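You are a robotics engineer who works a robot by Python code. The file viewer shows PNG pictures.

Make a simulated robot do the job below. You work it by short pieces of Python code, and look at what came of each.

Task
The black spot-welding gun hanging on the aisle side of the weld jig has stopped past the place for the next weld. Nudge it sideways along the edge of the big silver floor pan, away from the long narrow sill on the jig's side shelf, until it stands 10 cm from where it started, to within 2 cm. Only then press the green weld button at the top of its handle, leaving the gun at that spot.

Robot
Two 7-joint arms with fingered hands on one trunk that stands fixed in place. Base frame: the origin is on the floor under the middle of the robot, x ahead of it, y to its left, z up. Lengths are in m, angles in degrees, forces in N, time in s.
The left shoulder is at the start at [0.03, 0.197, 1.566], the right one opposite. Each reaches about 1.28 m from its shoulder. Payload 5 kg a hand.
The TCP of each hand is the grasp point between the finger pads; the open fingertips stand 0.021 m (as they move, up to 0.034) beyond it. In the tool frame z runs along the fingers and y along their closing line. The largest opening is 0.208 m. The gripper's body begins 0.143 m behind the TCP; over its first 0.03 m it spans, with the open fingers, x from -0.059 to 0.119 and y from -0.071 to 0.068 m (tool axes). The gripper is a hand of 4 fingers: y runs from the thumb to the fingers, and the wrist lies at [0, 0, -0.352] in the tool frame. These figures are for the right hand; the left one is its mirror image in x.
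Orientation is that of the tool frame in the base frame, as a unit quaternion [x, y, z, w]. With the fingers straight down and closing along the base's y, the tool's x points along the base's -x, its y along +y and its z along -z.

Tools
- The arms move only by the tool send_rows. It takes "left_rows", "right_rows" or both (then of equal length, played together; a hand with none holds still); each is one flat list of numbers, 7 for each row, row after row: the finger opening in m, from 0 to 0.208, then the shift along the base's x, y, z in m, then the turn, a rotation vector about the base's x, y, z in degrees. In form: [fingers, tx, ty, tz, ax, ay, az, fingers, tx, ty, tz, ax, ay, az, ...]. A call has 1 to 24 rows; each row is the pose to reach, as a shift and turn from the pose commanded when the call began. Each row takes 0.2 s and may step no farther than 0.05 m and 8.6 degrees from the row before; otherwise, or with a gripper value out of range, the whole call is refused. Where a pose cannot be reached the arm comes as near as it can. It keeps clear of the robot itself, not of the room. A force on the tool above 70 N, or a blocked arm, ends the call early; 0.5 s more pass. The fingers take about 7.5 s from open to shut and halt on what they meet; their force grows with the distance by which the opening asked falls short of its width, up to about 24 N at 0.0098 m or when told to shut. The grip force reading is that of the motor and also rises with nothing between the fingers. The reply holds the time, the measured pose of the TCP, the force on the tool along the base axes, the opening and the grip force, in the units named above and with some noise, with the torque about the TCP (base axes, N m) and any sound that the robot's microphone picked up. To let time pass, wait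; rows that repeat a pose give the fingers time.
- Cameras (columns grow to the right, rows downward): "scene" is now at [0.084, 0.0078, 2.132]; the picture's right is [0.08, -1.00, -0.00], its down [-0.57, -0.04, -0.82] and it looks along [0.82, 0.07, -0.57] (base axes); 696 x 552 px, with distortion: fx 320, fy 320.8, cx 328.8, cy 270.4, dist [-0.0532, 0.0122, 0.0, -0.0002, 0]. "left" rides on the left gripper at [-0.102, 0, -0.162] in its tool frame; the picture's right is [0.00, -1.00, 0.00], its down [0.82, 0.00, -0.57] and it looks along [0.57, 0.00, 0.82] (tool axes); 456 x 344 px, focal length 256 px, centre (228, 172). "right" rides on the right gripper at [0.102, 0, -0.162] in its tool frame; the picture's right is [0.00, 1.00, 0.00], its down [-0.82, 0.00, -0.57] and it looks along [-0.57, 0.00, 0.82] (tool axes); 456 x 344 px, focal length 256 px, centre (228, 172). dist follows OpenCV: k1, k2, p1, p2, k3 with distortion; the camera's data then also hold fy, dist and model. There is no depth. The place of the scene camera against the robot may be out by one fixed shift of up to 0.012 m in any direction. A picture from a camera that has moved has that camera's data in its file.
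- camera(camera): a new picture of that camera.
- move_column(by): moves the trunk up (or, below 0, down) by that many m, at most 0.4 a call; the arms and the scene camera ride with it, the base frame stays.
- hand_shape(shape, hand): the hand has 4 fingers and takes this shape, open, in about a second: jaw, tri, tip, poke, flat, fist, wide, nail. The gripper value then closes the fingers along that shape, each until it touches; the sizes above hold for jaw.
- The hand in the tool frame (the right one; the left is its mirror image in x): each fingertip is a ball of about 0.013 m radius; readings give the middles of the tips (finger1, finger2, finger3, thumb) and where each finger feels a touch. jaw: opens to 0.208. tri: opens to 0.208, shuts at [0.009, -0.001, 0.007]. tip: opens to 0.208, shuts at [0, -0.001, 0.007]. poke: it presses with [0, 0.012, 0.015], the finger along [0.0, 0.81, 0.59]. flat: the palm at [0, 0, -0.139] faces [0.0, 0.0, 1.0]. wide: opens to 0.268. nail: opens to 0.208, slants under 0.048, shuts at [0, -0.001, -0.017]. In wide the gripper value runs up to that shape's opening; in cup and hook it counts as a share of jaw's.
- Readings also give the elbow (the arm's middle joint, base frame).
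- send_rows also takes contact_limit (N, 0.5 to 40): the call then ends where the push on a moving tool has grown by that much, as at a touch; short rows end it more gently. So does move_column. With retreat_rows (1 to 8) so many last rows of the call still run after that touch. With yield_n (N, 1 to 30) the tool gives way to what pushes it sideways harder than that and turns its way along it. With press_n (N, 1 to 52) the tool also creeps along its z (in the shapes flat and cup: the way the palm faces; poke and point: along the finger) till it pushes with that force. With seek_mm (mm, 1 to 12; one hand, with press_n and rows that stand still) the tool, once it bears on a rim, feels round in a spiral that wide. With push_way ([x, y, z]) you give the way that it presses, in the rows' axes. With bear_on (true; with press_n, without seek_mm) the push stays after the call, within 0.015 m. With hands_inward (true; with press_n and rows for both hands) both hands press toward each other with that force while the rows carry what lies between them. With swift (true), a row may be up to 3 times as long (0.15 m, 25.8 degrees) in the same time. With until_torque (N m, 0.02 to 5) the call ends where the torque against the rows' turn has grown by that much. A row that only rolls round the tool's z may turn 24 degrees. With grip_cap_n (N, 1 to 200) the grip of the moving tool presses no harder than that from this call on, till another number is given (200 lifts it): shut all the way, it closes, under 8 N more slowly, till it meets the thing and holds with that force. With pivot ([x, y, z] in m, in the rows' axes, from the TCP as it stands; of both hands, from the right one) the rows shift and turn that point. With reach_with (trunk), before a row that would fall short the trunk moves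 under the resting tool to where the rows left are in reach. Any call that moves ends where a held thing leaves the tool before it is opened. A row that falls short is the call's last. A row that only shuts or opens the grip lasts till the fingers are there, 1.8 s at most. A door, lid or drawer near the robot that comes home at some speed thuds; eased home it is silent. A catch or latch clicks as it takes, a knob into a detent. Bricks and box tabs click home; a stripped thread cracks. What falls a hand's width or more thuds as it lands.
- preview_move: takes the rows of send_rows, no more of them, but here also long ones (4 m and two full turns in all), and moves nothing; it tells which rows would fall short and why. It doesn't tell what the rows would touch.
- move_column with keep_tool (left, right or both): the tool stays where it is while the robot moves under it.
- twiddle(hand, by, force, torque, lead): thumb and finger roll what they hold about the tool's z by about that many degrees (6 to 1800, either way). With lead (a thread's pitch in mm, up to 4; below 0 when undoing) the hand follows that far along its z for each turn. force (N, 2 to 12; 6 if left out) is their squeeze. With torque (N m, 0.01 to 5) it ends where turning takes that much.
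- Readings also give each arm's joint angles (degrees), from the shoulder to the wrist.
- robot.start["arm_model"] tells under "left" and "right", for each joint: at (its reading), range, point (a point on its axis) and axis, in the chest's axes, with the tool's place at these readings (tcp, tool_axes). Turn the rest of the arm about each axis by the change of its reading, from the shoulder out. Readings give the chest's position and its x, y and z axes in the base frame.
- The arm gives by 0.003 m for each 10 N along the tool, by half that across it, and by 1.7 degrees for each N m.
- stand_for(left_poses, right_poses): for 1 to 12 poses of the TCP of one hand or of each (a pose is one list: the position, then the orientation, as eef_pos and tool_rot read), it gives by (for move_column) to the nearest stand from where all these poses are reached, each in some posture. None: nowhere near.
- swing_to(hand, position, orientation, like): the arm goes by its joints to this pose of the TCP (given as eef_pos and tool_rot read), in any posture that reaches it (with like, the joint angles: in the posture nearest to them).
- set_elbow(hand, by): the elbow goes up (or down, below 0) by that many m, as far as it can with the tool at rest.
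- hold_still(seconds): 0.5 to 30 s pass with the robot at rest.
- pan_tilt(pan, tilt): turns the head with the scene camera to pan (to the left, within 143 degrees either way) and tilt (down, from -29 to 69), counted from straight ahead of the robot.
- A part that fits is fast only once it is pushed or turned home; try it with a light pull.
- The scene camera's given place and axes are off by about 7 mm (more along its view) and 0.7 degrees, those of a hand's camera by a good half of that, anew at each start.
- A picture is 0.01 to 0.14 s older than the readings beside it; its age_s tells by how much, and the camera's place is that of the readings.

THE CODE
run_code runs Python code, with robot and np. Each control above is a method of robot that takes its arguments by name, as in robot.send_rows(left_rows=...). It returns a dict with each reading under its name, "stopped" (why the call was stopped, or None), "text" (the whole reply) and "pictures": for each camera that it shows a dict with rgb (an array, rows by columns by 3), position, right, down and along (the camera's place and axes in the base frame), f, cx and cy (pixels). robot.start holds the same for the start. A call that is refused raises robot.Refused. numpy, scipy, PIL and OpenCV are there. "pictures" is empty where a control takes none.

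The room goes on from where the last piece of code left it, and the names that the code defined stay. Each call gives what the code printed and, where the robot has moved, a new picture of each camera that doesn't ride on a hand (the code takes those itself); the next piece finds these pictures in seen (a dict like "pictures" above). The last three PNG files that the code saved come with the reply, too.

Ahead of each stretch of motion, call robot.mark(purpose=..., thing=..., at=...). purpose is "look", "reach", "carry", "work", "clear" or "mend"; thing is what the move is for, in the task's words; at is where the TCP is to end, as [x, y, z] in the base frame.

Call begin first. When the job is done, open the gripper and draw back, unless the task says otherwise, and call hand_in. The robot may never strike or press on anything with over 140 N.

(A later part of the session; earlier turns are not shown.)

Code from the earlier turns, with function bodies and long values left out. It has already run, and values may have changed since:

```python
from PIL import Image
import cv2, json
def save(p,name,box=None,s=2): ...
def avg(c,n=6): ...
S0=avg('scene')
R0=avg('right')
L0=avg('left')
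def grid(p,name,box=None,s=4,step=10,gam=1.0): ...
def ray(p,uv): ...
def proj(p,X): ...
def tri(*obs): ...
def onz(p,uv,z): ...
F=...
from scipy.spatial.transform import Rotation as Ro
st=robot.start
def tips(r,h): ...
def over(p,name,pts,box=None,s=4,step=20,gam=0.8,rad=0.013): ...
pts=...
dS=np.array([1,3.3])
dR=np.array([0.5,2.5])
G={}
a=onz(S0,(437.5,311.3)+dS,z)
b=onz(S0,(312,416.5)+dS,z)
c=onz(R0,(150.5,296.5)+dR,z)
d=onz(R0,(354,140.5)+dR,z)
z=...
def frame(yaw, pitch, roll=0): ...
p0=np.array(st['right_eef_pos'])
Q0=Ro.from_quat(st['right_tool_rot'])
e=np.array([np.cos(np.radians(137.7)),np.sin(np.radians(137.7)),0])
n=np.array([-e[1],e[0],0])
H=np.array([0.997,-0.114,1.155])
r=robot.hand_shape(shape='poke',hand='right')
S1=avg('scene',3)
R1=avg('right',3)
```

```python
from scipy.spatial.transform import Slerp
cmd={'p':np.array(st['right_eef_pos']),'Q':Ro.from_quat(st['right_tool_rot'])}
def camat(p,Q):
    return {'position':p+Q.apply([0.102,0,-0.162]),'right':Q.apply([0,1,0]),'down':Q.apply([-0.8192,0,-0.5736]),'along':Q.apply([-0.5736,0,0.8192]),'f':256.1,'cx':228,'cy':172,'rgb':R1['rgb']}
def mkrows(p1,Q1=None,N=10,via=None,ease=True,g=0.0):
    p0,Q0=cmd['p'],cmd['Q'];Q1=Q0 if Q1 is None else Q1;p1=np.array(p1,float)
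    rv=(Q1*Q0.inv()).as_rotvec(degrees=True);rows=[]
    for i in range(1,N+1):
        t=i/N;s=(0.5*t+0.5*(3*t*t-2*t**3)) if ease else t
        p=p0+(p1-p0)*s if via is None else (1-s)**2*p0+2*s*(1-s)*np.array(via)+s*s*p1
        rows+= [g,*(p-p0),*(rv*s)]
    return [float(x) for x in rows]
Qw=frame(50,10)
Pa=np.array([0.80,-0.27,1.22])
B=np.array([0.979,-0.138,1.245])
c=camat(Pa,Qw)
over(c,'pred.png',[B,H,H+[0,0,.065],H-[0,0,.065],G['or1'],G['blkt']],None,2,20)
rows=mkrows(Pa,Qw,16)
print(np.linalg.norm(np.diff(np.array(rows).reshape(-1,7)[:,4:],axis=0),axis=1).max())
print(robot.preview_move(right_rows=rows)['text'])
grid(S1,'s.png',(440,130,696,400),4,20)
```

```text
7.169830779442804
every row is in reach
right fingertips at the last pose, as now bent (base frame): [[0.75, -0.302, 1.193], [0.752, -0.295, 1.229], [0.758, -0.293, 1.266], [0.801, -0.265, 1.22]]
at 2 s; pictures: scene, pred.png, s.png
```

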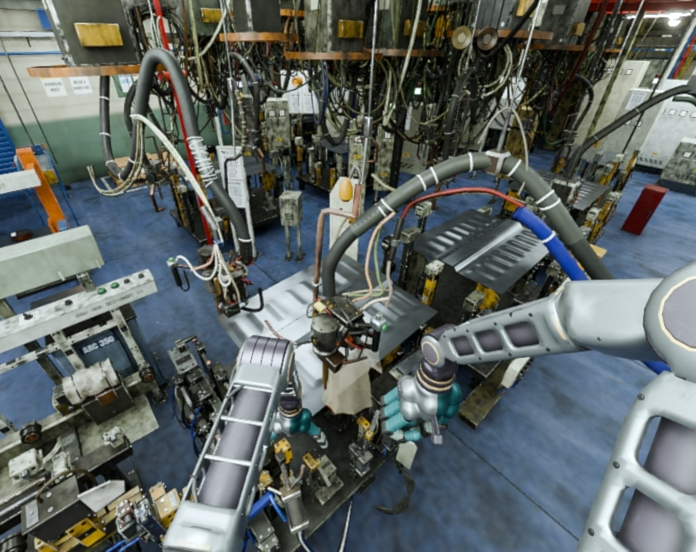

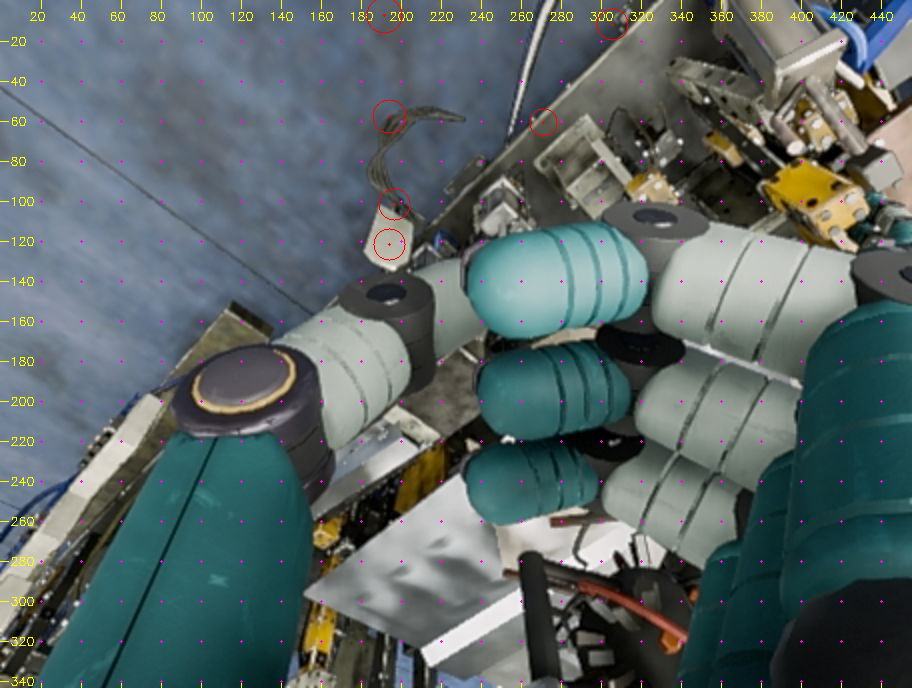

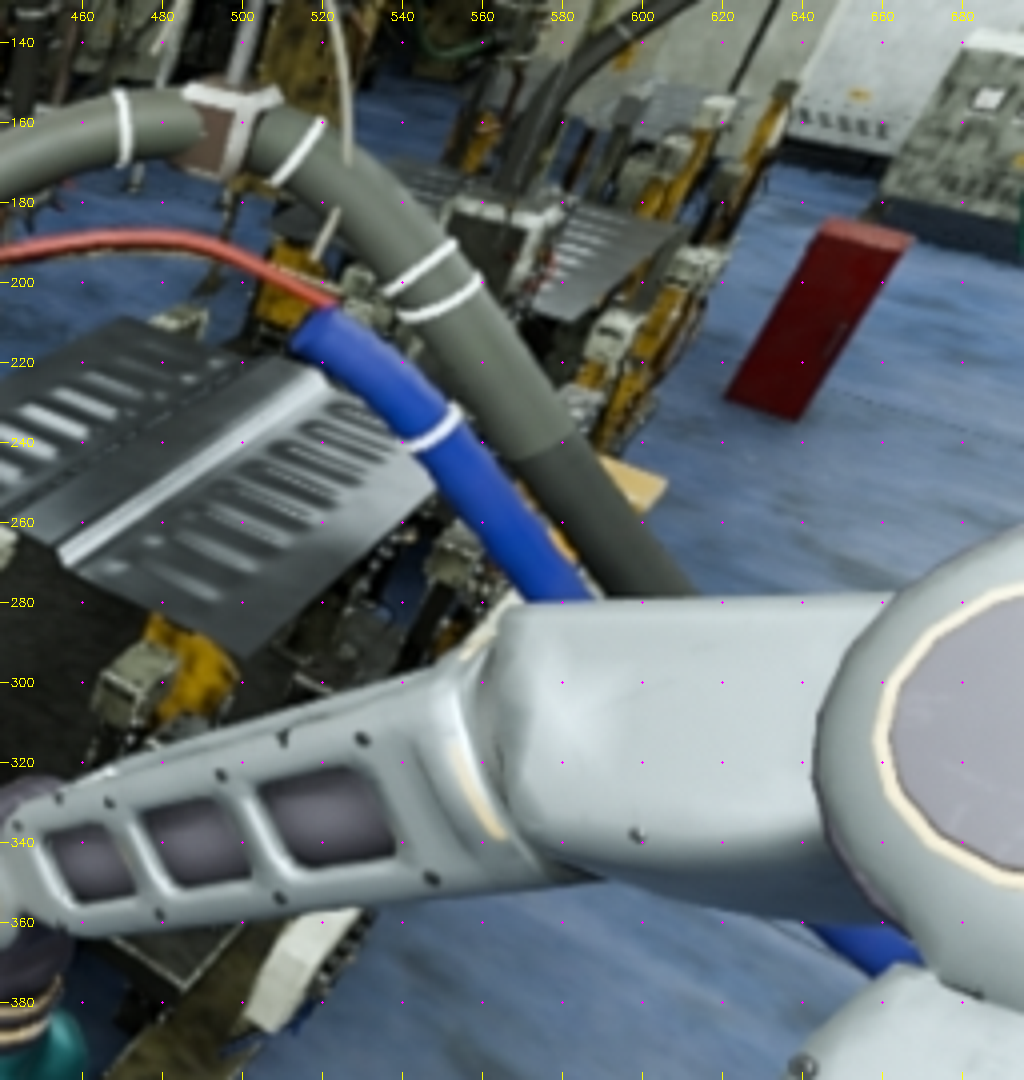

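```python
def go(p1,Q1=None,N=10,via=None,ease=True,hold=0,**kw):
    rows=mkrows(p1,Q1,N,via,ease); rows+=rows[-7:]*hold
    r=robot.send_rows(right_rows=rows,**kw)
    if r['stopped'] is None:
        cmd['p']=np.array(p1,float)
        if Q1 is not None: cmd['Q']=Q1
    else:
        cmd['p']=np.array(r['right_eef_pos'])
    return r
Pa=np.array([0.80,-0.26,1.22])
r=go(Pa,Qw,16);print(r['text'])
S2=avg('scene');R2=avg('right')
grid(R2,'r.png',(120,0,380,160),5,10,0.75)
Image.fromarray(R2['rgb'][::-1,::-1]).resize((1140,860),Image.BICUBIC).save('rr.png')
```

```text
t: 6.0
left_eef_pos: [0.7195, 0.1954, 0.8272]
left_tool_rot: [0.0, 1.0, 0.001, 0.0]
left_wrist_force: [0.5, 0.2, 0.1]
left_ft_torque: [0.0, 0.0, 0.0]
left_finger_gap: 0.208
left_finger_force: 0.2
left_shape: jaw
left_fingertips: [[-0.0376, 0.1173, 0.0077], [0.0004, 0.1169, 0.0078], [0.0365, 0.1169, 0.0076], [0.0001, -0.1197, 0.0066]]
left_joint angles: [-4.4, 84.7, -23.7, 74.6, 9.5, 22.1, 83.1]
left_elbow: [0.5084, 0.1797, 1.578]
right_eef_pos: [0.8001, -0.2613, 1.2205]
right_tool_rot: [-0.324, 0.694, 0.272, 0.583]
right_wrist_force: [-0.7, -1.0, 1.2]
right_ft_torque: [0.01, 0.02, -0.01]
right_finger_gap: 0.0002
right_finger_force: 0.0
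right_shape: poke
right_fingertips: [[0.037, 0.0175, -0.0528], [0.0005, 0.0172, -0.0534], [-0.037, 0.0174, -0.0526], [0.0002, 0.0011, 0.0053]]
right_joint angles: [53.6, 60.8, 23.7, 94.0, -112.3, -49.3, -68.5]
right_elbow: [0.3019, -0.5857, 1.637]
right joints allow a turn about the tool's z of: [240.0, -130.0]
trunk travel left (down, up): [-0.418, 0.072]
chest position: [0.0072, -0.0027, 1.5632]
chest axes: [[1.0, 0.0, -0.0045], [0.0, 1.0, 0.0015], [0.0045, -0.0015, 1.0]]
head pan, tilt: [4.5, 34.3]
at 6 s; pictures: scene, r.png, rr.png
```

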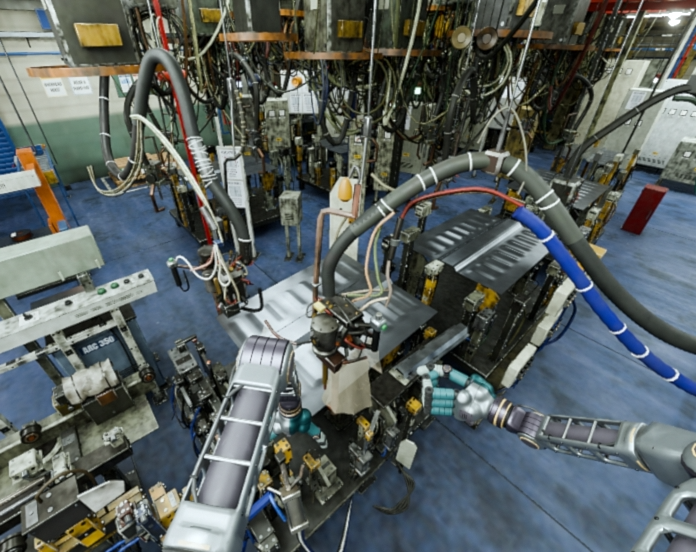

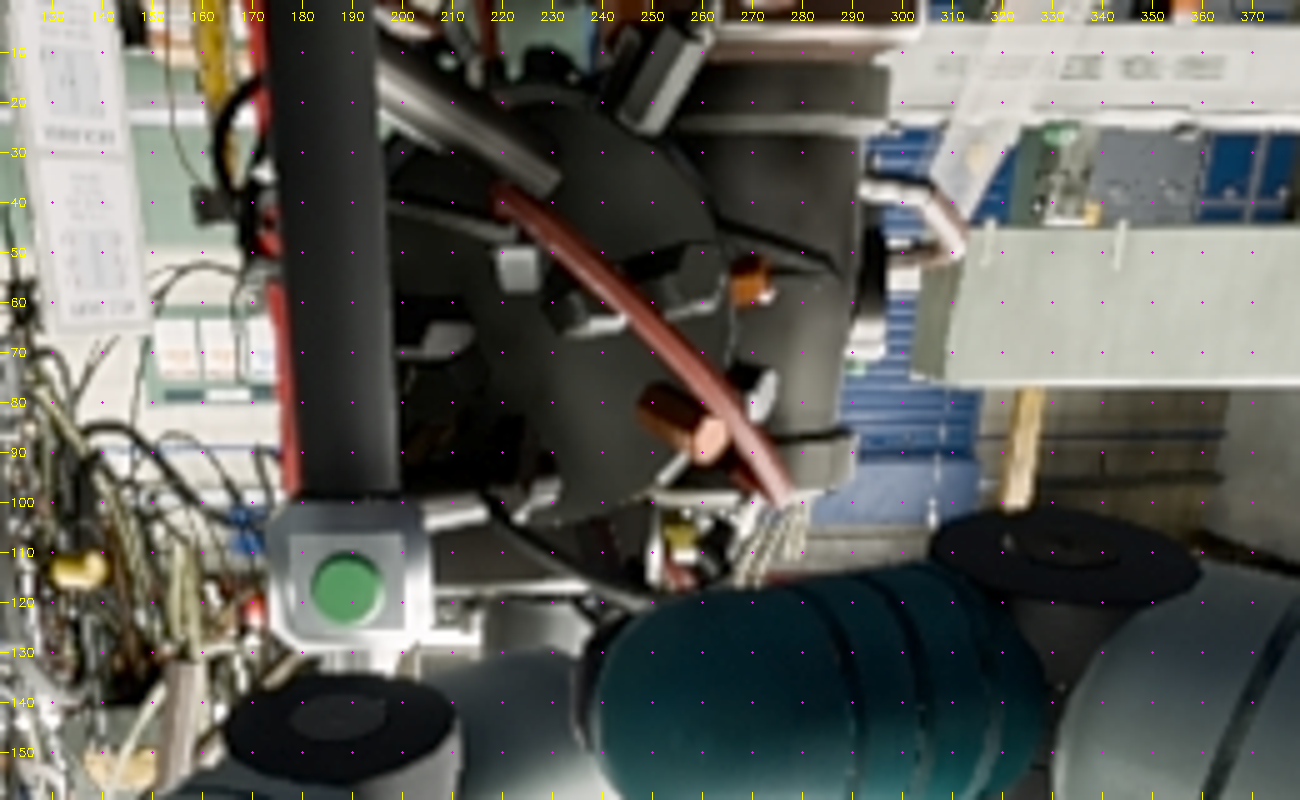

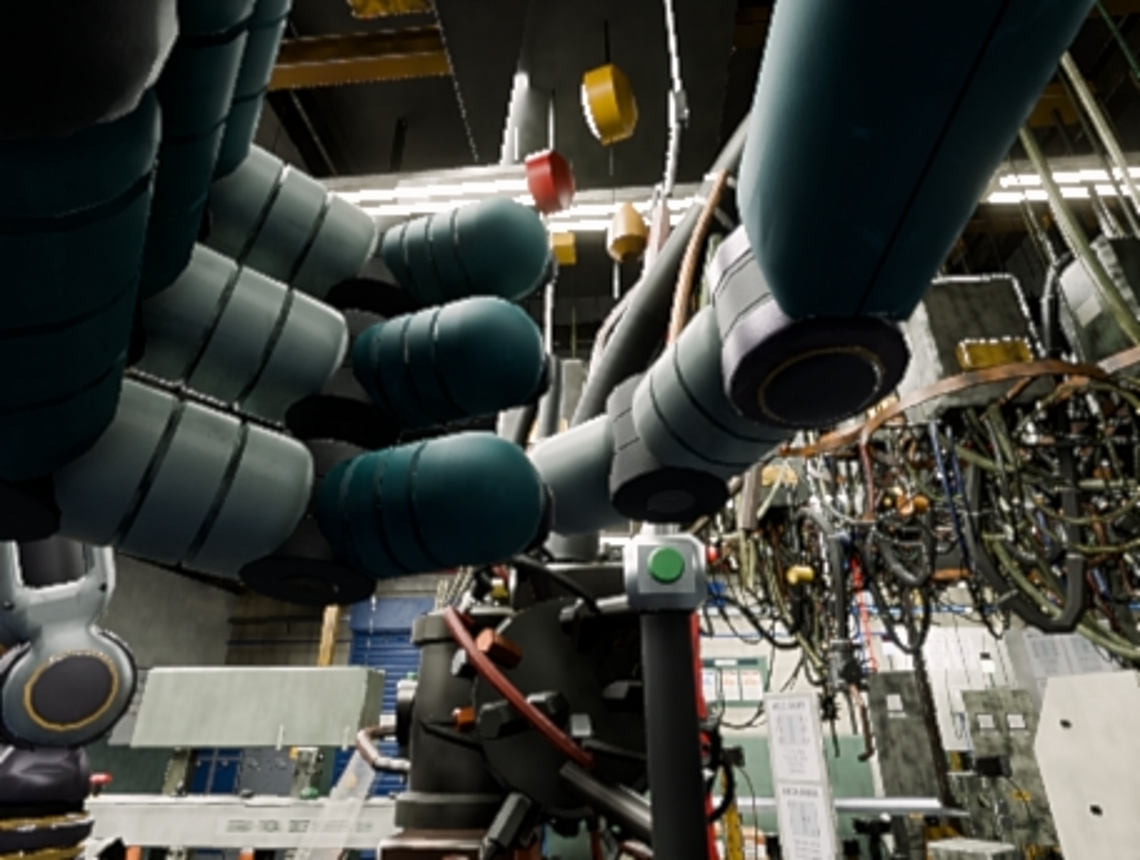

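```python
r2=r
print({k:v for k,v in S2.items() if k!='rgb'},{k:v for k,v in R2.items() if k!='rgb'})
over(S2,'s.png',list(tips(r,'right'))+[R2['position']],(360,300,500,435),9,10)
grid(S2,'s2.png',(250,280,400,430),8,10,0.8)
grid(R1,'r.png',(240,260,380,344),9,10,0.7)
print(tri((S0,(384,327)+dS),(R2,(188.7,117.3)+dR)))
print(tri((S0,F['or1'][0]+dS),(R0,F['or1'][1]+dR),(R2,(269.5,55.5)+dR)))
print(tri((S0,F['or2'][0]+dS),(R0,F['or2'][1]+dR),(R2,(258,85)+dR)))
```

```text
{'position': array([0.0844, 0.0052, 2.1319]), 'right': array([ 0.0788, -0.9969, -0.0018]), 'down': array([-0.5661, -0.0433, -0.8232]), 'along': array([ 0.8206,  0.0659, -0.5677]), 'f': 320.0, 'cx': 328.8, 'cy': 270.4, 'fy': 320.8, 'dist': array([-0.0532,  0.0122,  0.    , -0.0002,  0.    ]), 'model': 'radial', 'age_s': 0.028} {'position': array([ 0.6859, -0.3966,  1.147 ]), 'right': array([-0.7653,  0.6437,  0.0023]), 'down': array([-0.2698, -0.324 ,  0.9068]), 'along': array([0.5844, 0.6933, 0.4216]), 'f': 256.1, 'cx': 228.0, 'cy': 172.0, 'age_s': 0.029}
(array([ 0.9826, -0.1379,  1.2404]), [array([-0.2,  0.2]), array([-0.6,  0.5])])
(array([0.9576, 0.0415, 1.1583]), [array([-0.7,  0.7]), array([-0.9, -0.4]), array([-1.4,  1.7])])
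(array([ 0.9479, -0.0054,  1.2037]), [array([-0.6,  0.6]), array([-0.5, -0. ]), array([-1.1,  1. ])])
at 6 s; pictures: s.png, s2.png, r.png
```

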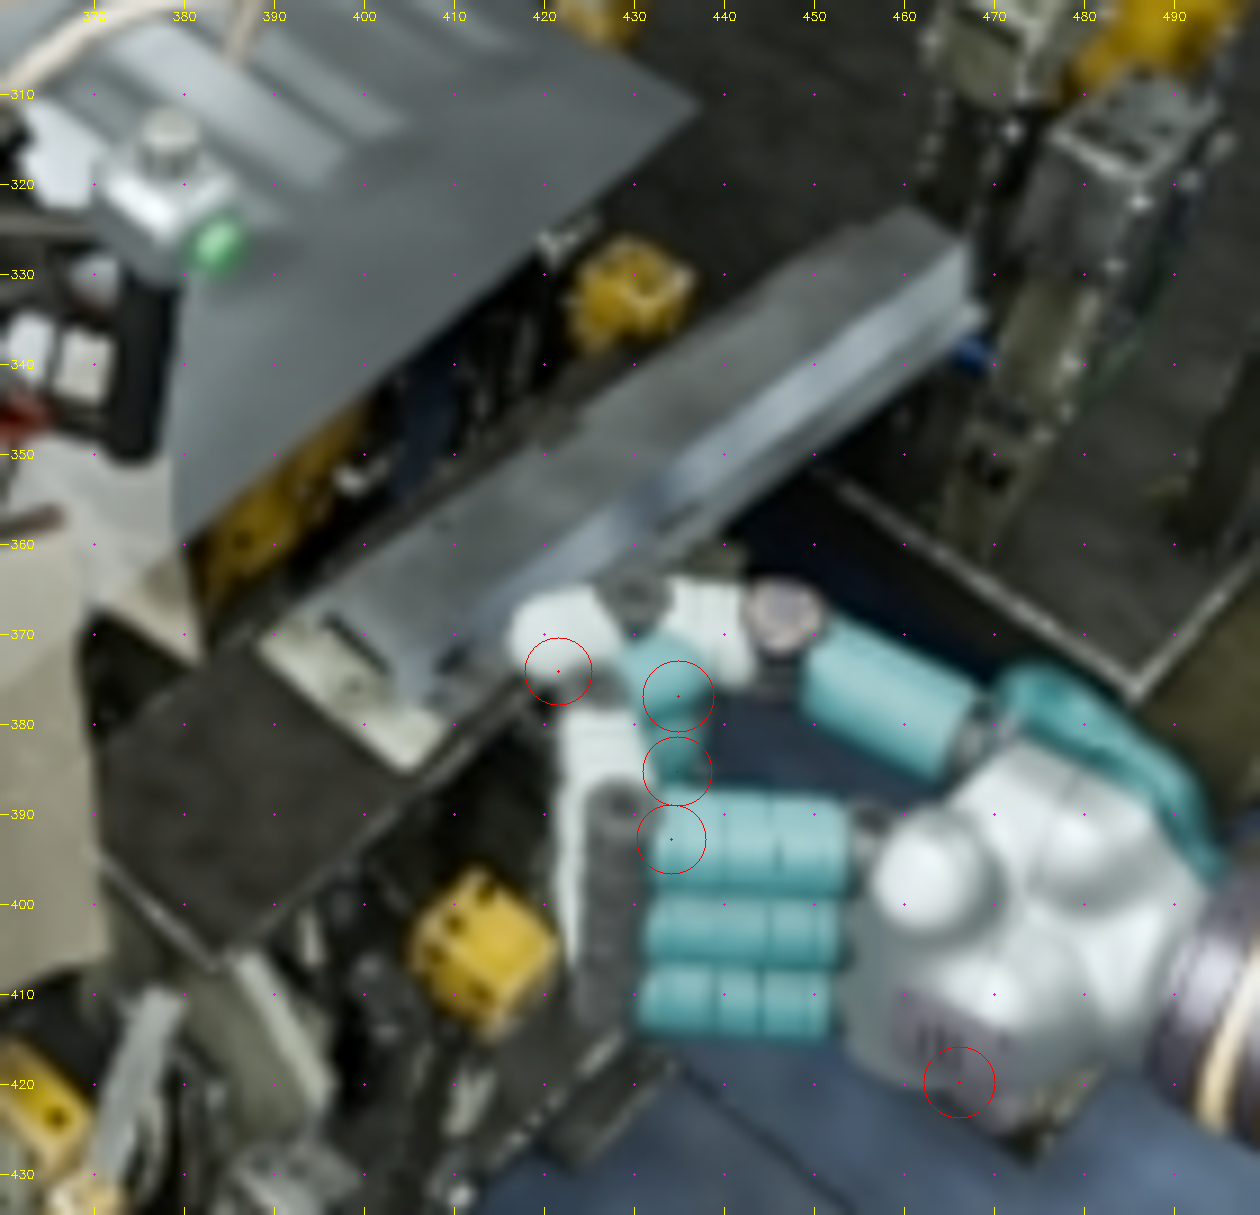

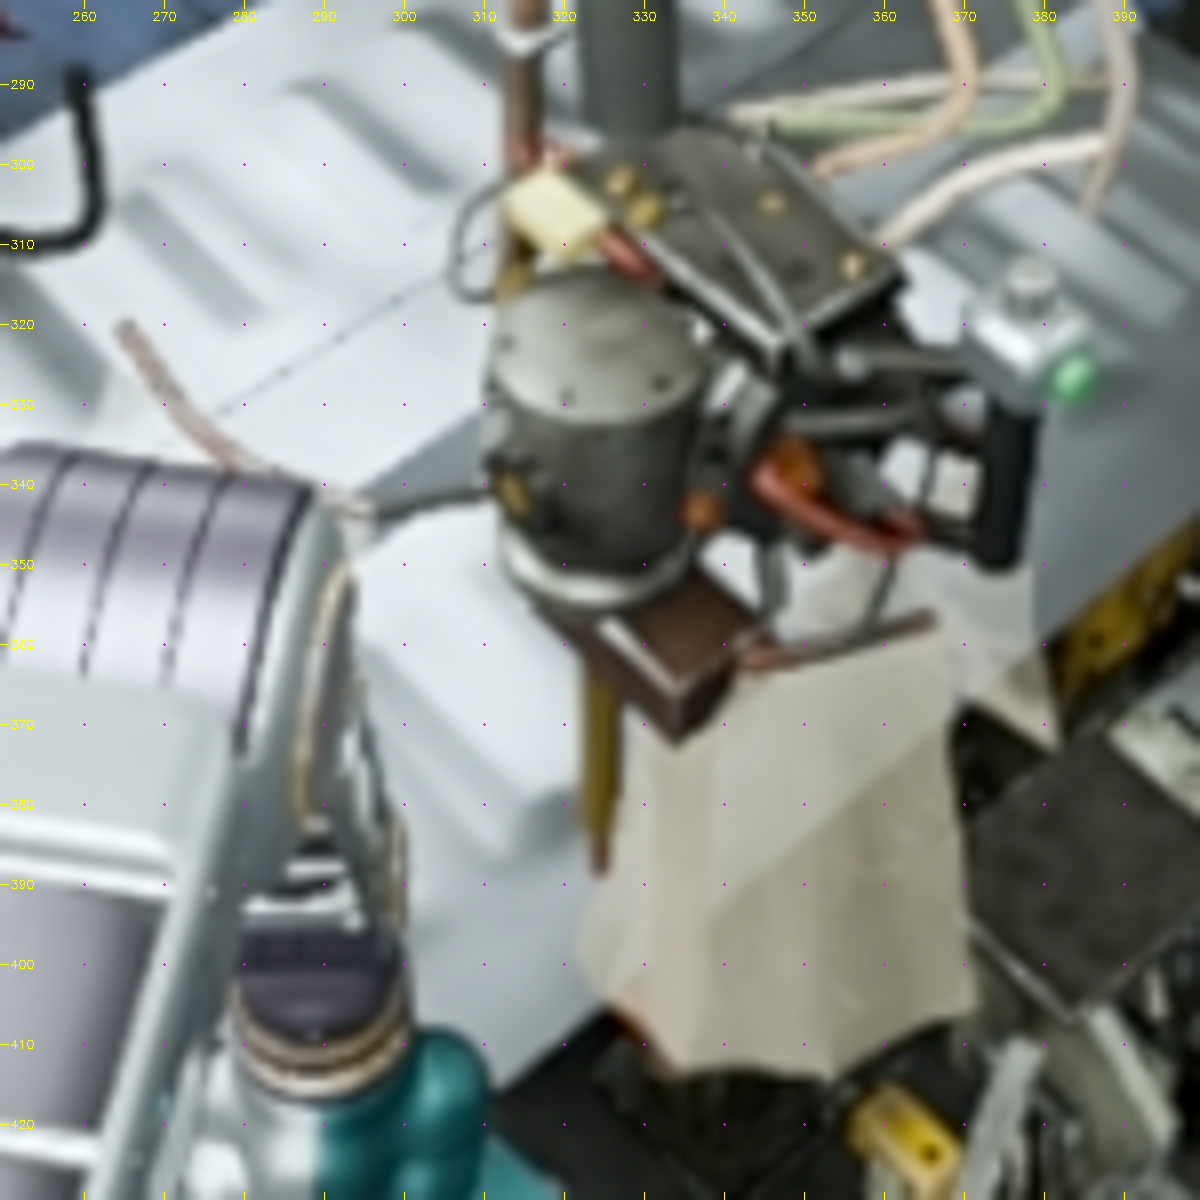

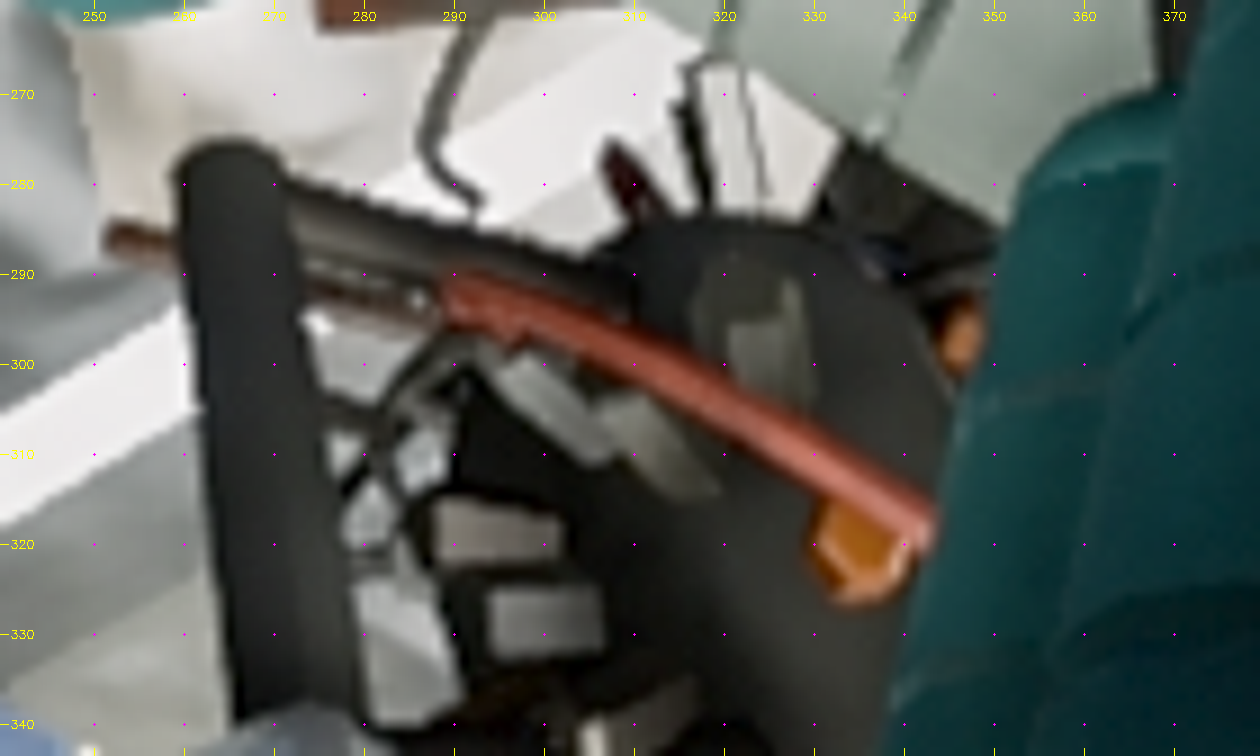

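```python
from scipy.optimize import least_squares
def corr(p,x):
    M=np.c_[p['right'],p['down'],p['along']];M2=M@Ro.from_rotvec(x[3:6]).as_matrix()
    q=dict(p);q['position']=p['position']+M@x[:3];q['right'],q['down'],q['along']=M2.T;return q
obs={k:[(S0,a),(R0,b)] for k,(a,b) in F.items() if k!='hb'}
obs['or1'].append((R2,(269.5,55.5)));obs['or2'].append((R2,(258,85)))
obs['btn']=[(S0,(384,327)),(R2,(188.7,117.3))]
obs['yb']=[(S2,(413.5,404.5)),(R0,(185.5,178.5))]
obs['shelf']=[(S2,(383.5,406.5)),(R0,(229,172.5))]
obs['sb']=[(S2,(404.5,385)),(R0,(198.5,201.5))]
obs['aux']=[(S2,(294,343)),(R2,(305,38))]
known=[(S0,tips(st,'left')[3],(323.5,445),1),(R0,tips(st,'left')[3],(335,116.5),1),(S2,tips(r2,'right')[3],(421.3,370.7),0.7),(S0,tips(st,'right')[0],(373.5,445.3),1),(S0,tips(st,'right')[3],(458.3,436.5),1),(R0,tips(st,'right')[3],(68,154),2.5),(R0,tips(st,'right')[0],(398,103),3)]
keys=list(obs)
X0=np.concatenate([np.zeros(12)]+[tri(*obs[k])[0] for k in keys]+[H[:2]])
hl=[(R1,(266.3,290)),(R1,(271.7,330)),(R2,(183.2,10)),(R2,(188.8,90)),(S0,(375.5,340))]
def res(x):
    C=lambda p:corr(p,x[:6] if 'dist' in p else x[6:12])
    o=[x[:3]/0.008,x[3:6]/np.radians(.6),x[6:9]/0.003,x[9:12]/np.radians(.35)]
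    for i,k in enumerate(keys):
        for p,uv in obs[k]: o.append((proj(C(p),x[12+3*i:15+3*i])-uv)/(3 if k in('aux',) else 0.8))
    for p,X,uv,s in known:o.append((proj(C(p),X)-uv)/s)
    for p,uv in hl:
        a,d=ray(C(p),uv);d2=d[:2]/np.linalg.norm(d[:2]);v=x[-2:]-a[:2]
        o.append([(d2[0]*v[1]-d2[1]*v[0])/0.002])
    return np.concatenate(o)
sol=least_squares(res,X0);x=sol.x
xs,xr=x[:6],x[6:12]
C=lambda p:corr(p,xs if 'dist' in p else xr)
print(sol.cost,xs[:3],np.degrees(xs[3:]),xr[:3],np.degrees(xr[3:]))
for i,k in enumerate(keys):G[k]=x[12+3*i:15+3*i];print(k,G[k])
print('handle',x[-2:],sol.fun[-5:], np.sqrt(np.diag(np.linalg.inv(sol.jac.T@sol.jac)))[-2:])
H[:2]=x[-2:]
z=G['pan'][2]
a=onz(C(S0),(437.5,311.3),z);b=onz(C(S0),(312,416.5),z);c=onz(C(R0),(150.5,296.5),z);d=onz(C(R0),(354,140.5),z)
print(z,a,b,c,d,np.degrees(np.arctan2(*(b-a)[1::-1])),np.degrees(np.arctan2(*(d-c)[1::-1])))
print('btn rel handle',(G['btn']-H)@e,(G['btn']-H)@n)
q=C(R2);print('handle dia',22.5/256*((H-q['position'])@q['along']),'btn dia',14.5/256*((G['btn']-q['position'])@q['along']))
o,d=ray(q,(189.5,99));t=((H-o)@n+0.015)/(d@n);print('handle top',o+t*d)
```

```text
8.461084964773248 [-0.0015 -0.0029  0.0028] [-0.7929  0.0256 -0.3488] [-0.0011  0.0009  0.0025] [-0.5443  0.1714 -0.04  ]
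pan [ 1.566  -0.5406  0.8182]
rod [ 0.9937 -0.0838  1.0444]
blkb [0.9028 0.0497 1.0421]
blkt [0.9024 0.05   1.0852]
or1 [0.9581 0.0432 1.1588]
or2 [ 0.9481 -0.0044  1.2043]
bag [ 0.9205 -0.1232  0.797 ]
bag2 [ 1.1198 -0.1795  0.778 ]
btn [ 0.9833 -0.1362  1.2415]
yb [ 1.0418 -0.3566  0.6444]
shelf [ 0.993  -0.1934  0.6789]
sb [ 1.1252 -0.311   0.6835]
aux [0.9755 0.2207 1.1244]
handle [ 1.0066 -0.1124] [-0.0401 -0.1106  0.2041 -0.1475  0.1073] [0.0033 0.002 ]
0.8182278276975112 [ 1.5658 -0.5366  0.8182] [0.8356 0.1383 0.8182] [ 1.5657 -0.5426  0.8182] [0.7884 0.142  0.8182] 137.25862507550306 138.6335213421148
btn rel handle 0.0011645177979914868 0.03333554031959372
handle dia 0.03370930696037169 btn dia 0.02213190923854543
handle top [ 0.995  -0.1221  1.2175]
at 6 s; pictures: none, as the robot has not moved
```

```python
e=np.array([np.cos(np.radians(138)),np.sin(np.radians(138)),0]);n=np.array([-e[1],e[0],0]);up=np.array([0,0,1.])
H[2]=1.14
J=np.array([e,n,up])
for o in [((S0,(364,346.5)),(R0,(288.5,292.5)),(R2,(219.5,37))),((S0,(345,338)),(R2,(276,98)))]:
    X,er=tri(*[(C(p),uv) for p,uv in o]);print('red hose',J@(X-H),er)
ball=np.array([0,0.001,0.005])
def tcp(de,dn,z,Q=None): 
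    Q=Qw if Q is None else Q
    return np.array([H[0],H[1],z])+de*e+dn*n-Q.apply(ball)
def rep(r):
    b=tips(r,'right')[3]
    print('t',r['t'],'stop',r['stopped'],'ball(e,n,z)',J@(b-H),'F(e,n,z)',J@np.array(r['right_wrist_force']),'T',r['right_ft_torque'],'thumb',r['right_fingertips'][3],'LF',r['left_wrist_force'])
    for l in r['text'].split('\n'):
        if any(w in l.lower() for w in['touch','sound','mean','click','heard','short']):print('  ',l)
P1=tcp(-0.046,0,1.14);via=tcp(-0.065,0.09,1.14)
pv=robot.preview_move(right_rows=mkrows(P1,None,12,via))['text'];print(pv)
if pv.startswith('every'):
    robot.mark(purpose='reach',thing='handle of the black spot-welding gun',at=list(map(float,P1)))
    r=go(P1,None,12,via,hold=2);rep(r);print(r['text'])
    S3=avg('scene');R3=avg('right');r3=r
    over(C(S3),'s.png',list(tips(r,'right'))+[H],(330,290,450,400),9,10)
    Image.fromarray(R3['rgb'][::-1,::-1]).resize((1140,860),Image.BICUBIC).save('rr.png')
```

```text
red hose [ 0.0505 -0.0142 -0.0089] [array([ 0.5, -0.6]), array([ 0.8, -1. ]), array([ 0.3, -0.1])]
red hose [ 0.1467 -0.0381  0.0872] [array([-0.4,  0.6]), array([-1.2,  0.9])]
every row is in reach
right fingertips at the last pose, as now bent (base frame): [[0.985, -0.18, 1.114], [0.99, -0.175, 1.151], [0.994, -0.17, 1.187], [1.04, -0.143, 1.141]]
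t 9.3 stop None ball(e,n,z) [-0.0452 -0.001  -0.    ] F(e,n,z) [-1.0256 -0.6543 -0.4   ] T [0.02, -0.01, 0.01] thumb [0.0002, 0.0011, 0.0053] LF [0.2, -0.2, 0.8]
   left_mean force: [-0.24, -0.06, 0.04]
   right_mean force: [0.42, -0.05, -0.59]
t: 9.3
left_eef_pos: [0.7196, 0.1957, 0.8271]
left_tool_rot: [0.0, 1.0, 0.001, 0.0]
left_wrist_force: [0.2, -0.2, 0.8]
left_mean force: [-0.24, -0.06, 0.04]
left_ft_torque: [0.03, 0.02, 0.02]
left_finger_gap: 0.208
left_finger_force: 0.1
left_shape: jaw
left_fingertips: [[-0.0376, 0.1173, 0.0077], [0.0004, 0.1169, 0.0078], [0.0365, 0.1169, 0.0076], [0.0001, -0.1197, 0.0066]]
left_joint angles: [-4.5, 84.6, -23.7, 74.8, 9.5, 21.9, 83.2]
left_elbow: [0.5114, 0.1784, 1.5776]
right_eef_pos: [1.0384, -0.1465, 1.1411]
right_tool_rot: [-0.325, 0.694, 0.272, 0.583]
right_wrist_force: [1.2, -0.2, -0.4]
right_mean force: [0.42, -0.05, -0.59]
right_ft_torque: [0.02, -0.01, 0.01]
right_finger_gap: 0.0002
right_finger_force: 0.2
right_shape: poke
right_fingertips: [[0.037, 0.0175, -0.0528], [0.0005, 0.0172, -0.0534], [-0.037, 0.0174, -0.0526], [0.0002, 0.0011, 0.0053]]
right_joint angles: [29.8, 87.1, 19.0, 44.4, -116.9, -50.9, -45.2]
right_elbow: [0.4534, -0.404, 1.4734]
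right joints allow a turn about the tool's z of: [210.0, -140.0]
trunk travel left (down, up): [-0.418, 0.072]
chest position: [0.0088, -0.0015, 1.5646]
chest axes: [[1.0, 0.0001, -0.0053], [-0.0001, 1.0, 0.0008], [0.0053, -0.0008, 1.0]]
head pan, tilt: [4.5, 34.3]
at 9 s; pictures: scene, s.png, rr.png
```

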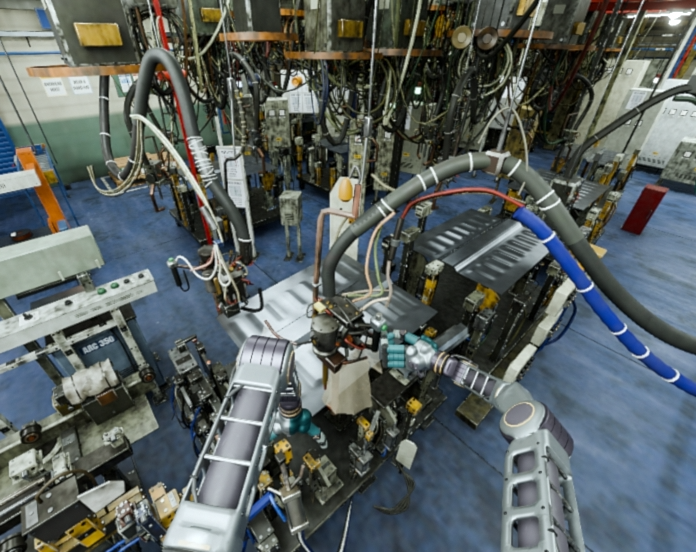

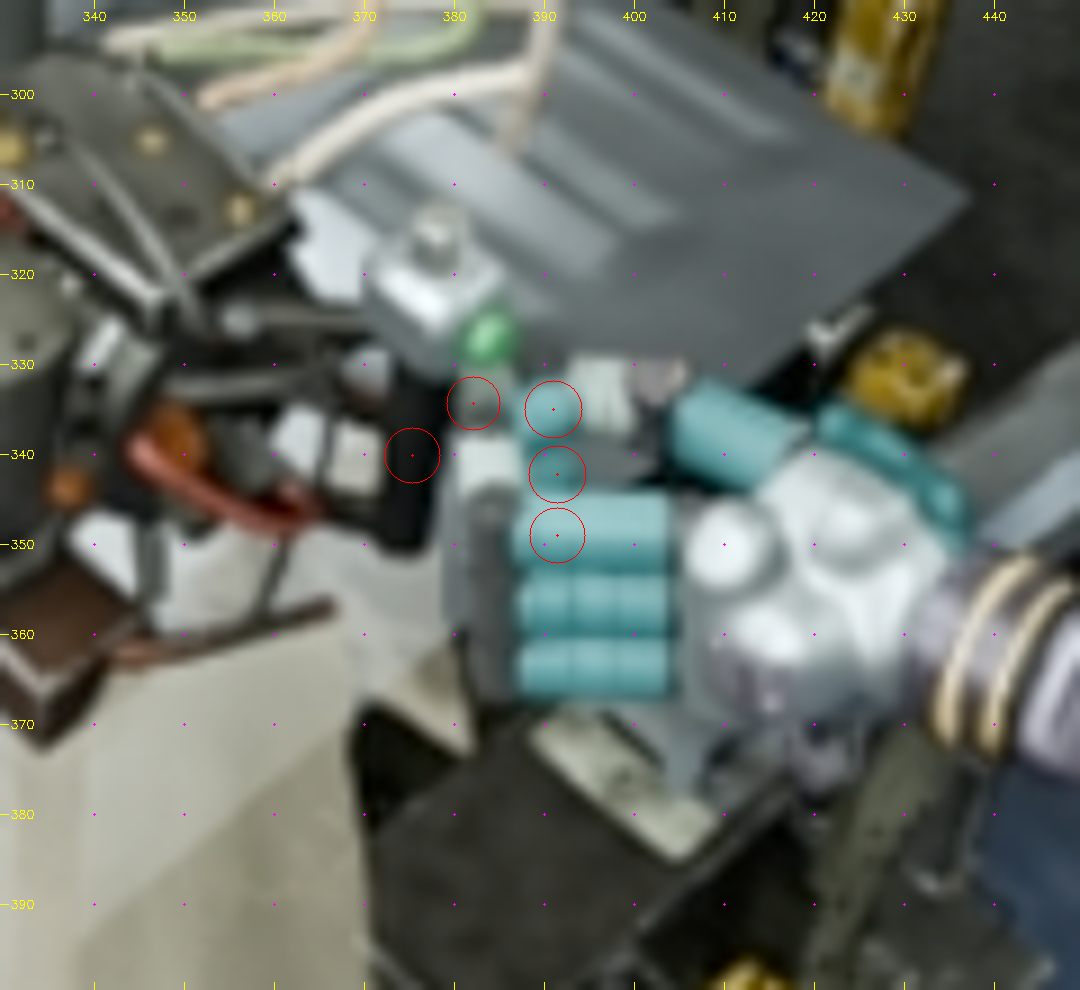

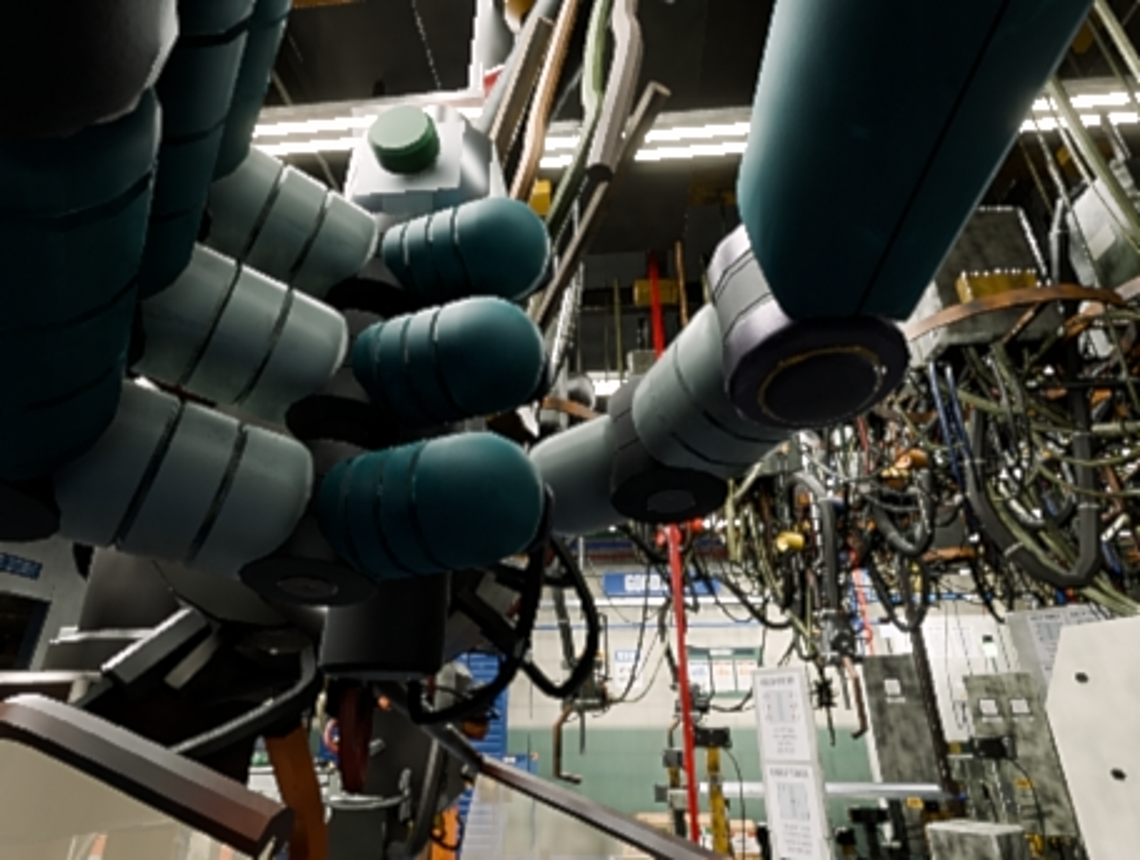

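```python
over(C(R3),'a.png',[G['btn']],(250,250,330,320),12,10,rad=0.011)
over(C(R3),'b.png',[np.array([H[0],H[1],1.09])],(260,50,350,125),11,10,gam=0.55,rad=0.0165)
over(C(R2),'c.png',[G['btn']],(165,92,215,137),18,5,rad=0.011)
print(proj(C(R3),G['btn']),proj(C(R3),[H[0],H[1],1.09]))
```

```text
[289.8248 285.6642] [298.1404  84.4586]
at 9 s; pictures: a.png, b.png, c.png
```

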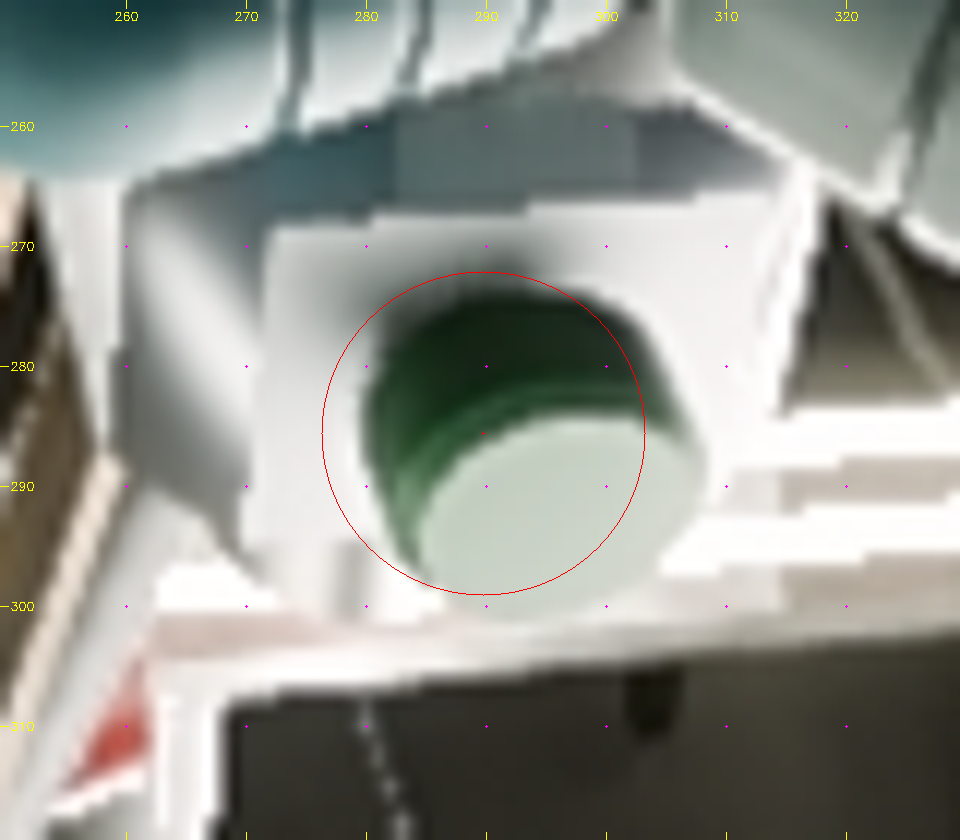

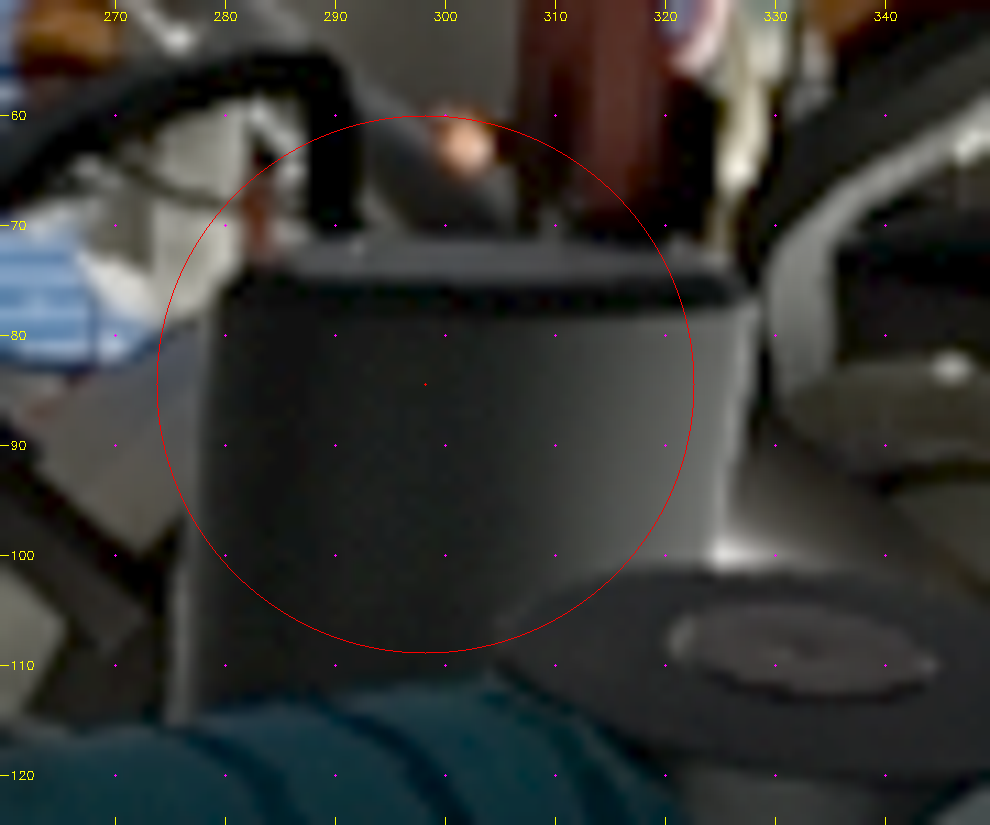

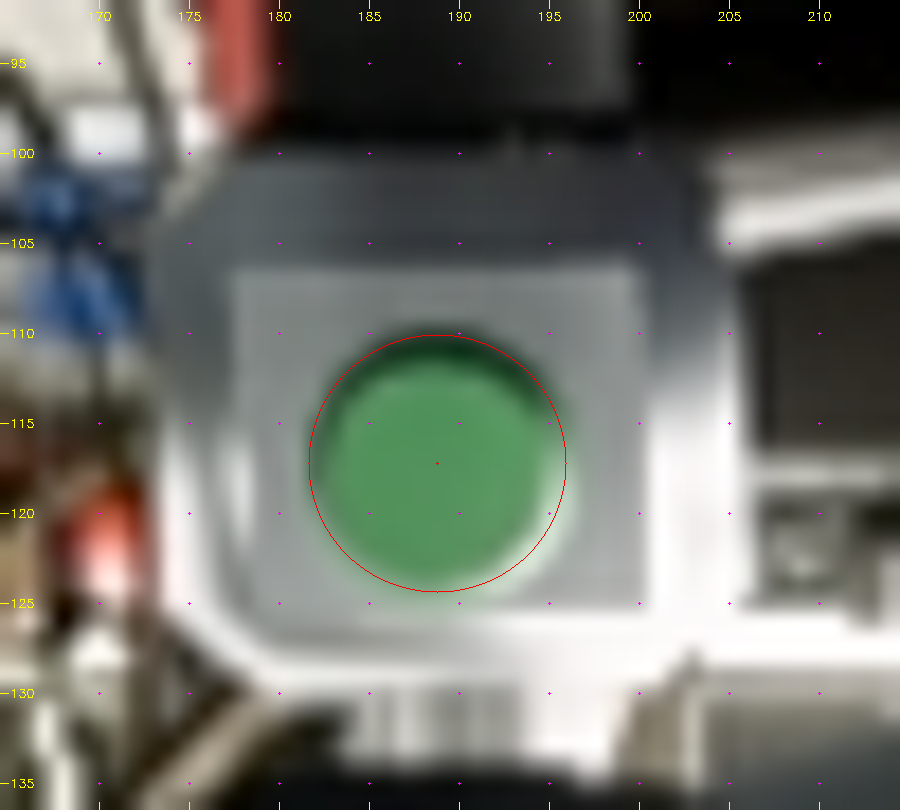

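```python
obs['btn']=[(S0,(384.5,327.3)),(R2,(188.7,118)),(R3,(295.8,292.5))]
obs['c1']=[(R2,(177.5,106.4)),(R3,(272,268.3))]
obs['c2']=[(R2,(200,106.2)),(R3,(314.5,265.8))]
obs['rod'].append((R3,(343,11)))
hl+=[(R3,(301.8,90)),(R3,(303,78))]
keys=list(obs)
X0=np.concatenate([np.zeros(12)]+[tri(*obs[k])[0] for k in keys]+[H[:2]])
sol=least_squares(res,X0,loss='soft_l1');x=sol.x
xs,xr=x[:6],x[6:12]
print(sol.cost,xs[:3],np.degrees(xs[3:]),xr[:3],np.degrees(xr[3:]))
print('handle',x[-2:],J@(np.r_[x[-2:],1.14]-H),sol.fun[-7:])
H[:2]=x[-2:]
for i,k in enumerate(keys):G[k]=x[12+3*i:15+3*i];print(k,G[k],J@(G[k]-H),[np.round(proj(C(p),G[k])-uv,1) for p,uv in obs[k]])
rep(r3)
z=G['pan'][2]
a=onz(C(S0),(437.5,311.3),z);b=onz(C(S0),(312,416.5),z);c=onz(C(R0),(150.5,296.5),z);d=onz(C(R0),(354,140.5),z)
print(z,np.degrees(np.arctan2(*(b-a)[1::-1])),np.degrees(np.arctan2(*(d-c)[1::-1])))
```

```text
9.728273180964454 [-0.0002 -0.0023  0.0045] [-0.8013  0.0334 -0.2589] [-0.0018  0.0003  0.0032] [-0.6257  0.2979  0.1462]
handle [ 1.0039 -0.1132] [0.0015 0.0025 0.    ] [-0.0658  0.0043  0.2985  0.0666 -0.0964 -0.1618 -0.1018]
pan [ 1.5613 -0.5394  0.8202] [-0.6995 -0.0562 -0.3198] [array([0.6, 0. ]), array([0.4, 0. ])]
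rod [ 0.9945 -0.0844  1.0464] [ 0.0263 -0.0152 -0.0936] [array([-0.2, -0.4]), array([-0.2,  0.8]), array([ 0.1, -0.1])]
blkb [0.901  0.0486 1.0447] [ 0.1847 -0.0514 -0.0953] [array([-0.3,  0.5]), array([-0.1,  0.3])]
blkt [0.9009 0.0489 1.0873] [ 0.185  -0.0516 -0.0527] [array([-0.2,  0.3]), array([-0.1,  0.2])]
or1 [0.9568 0.0422 1.1596] [ 0.139  -0.084   0.0196] [array([-0.4,  0.1]), array([ 0.1, -1. ]), array([-0.5,  0.6])]
or2 [ 0.9471 -0.0052  1.2048] [ 0.1145 -0.0423  0.0648] [array([-0.1,  0.1]), array([ 0.2, -0.5]), array([-0.4,  0.4])]
bag [ 0.9164 -0.123   0.8034] [ 0.0584  0.0658 -0.3366] [array([ 0., -0.]), array([ 0., -0.])]
bag2 [ 1.1141 -0.1789  0.7844] [-0.1259 -0.0249 -0.3556] [array([-0.1,  0.1]), array([-0.1,  0.1])]
btn [ 0.9774 -0.1395  1.2411] [0.002  0.0372 0.1011] [array([0.5, 0.5]), array([0.7, 0. ]), array([-0.3, -0. ])]
yb [ 1.0301 -0.3521  0.6606] [-0.1794  0.16   -0.4794] [array([ 0.5, -0.2]), array([ 0.3, -0.2])]
shelf [ 0.9852 -0.1921  0.6905] [-0.0389  0.0711 -0.4495] [array([-0.3,  0.5]), array([-0.2,  0.4])]
sb [ 1.1171 -0.3085  0.693 ] [-0.2149  0.0694 -0.447 ] [array([-0.1,  0. ]), array([-0.1,  0. ])]
aux [0.9735 0.2195 1.1256] [ 0.2452 -0.2269 -0.0144] [array([-0.1,  0.1]), array([-0.1,  0. ])]
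c1 [ 0.9977 -0.1434  1.2257] [-0.0156  0.0266  0.0857] [array([ 0.1, -0.1]), array([-0.1,  0. ])]
c2 [ 0.9727 -0.1199  1.2256] [0.0187 0.0258 0.0856] [array([ 0.5, -0.3]), array([-0.2,  0.2])]
t 9.3 stop None ball(e,n,z) [-0.0467 -0.0035 -0.    ] F(e,n,z) [-1.0256 -0.6543 -0.4   ] T [0.02, -0.01, 0.01] thumb [0.0002, 0.0011, 0.0053] LF [0.2, -0.2, 0.8]
   left_mean force: [-0.24, -0.06, 0.04]
   right_mean force: [0.42, -0.05, -0.59]
0.820234241501809 137.17476794951943 138.4932950698201
at 9 s; pictures: none, as the robot has not moved
```

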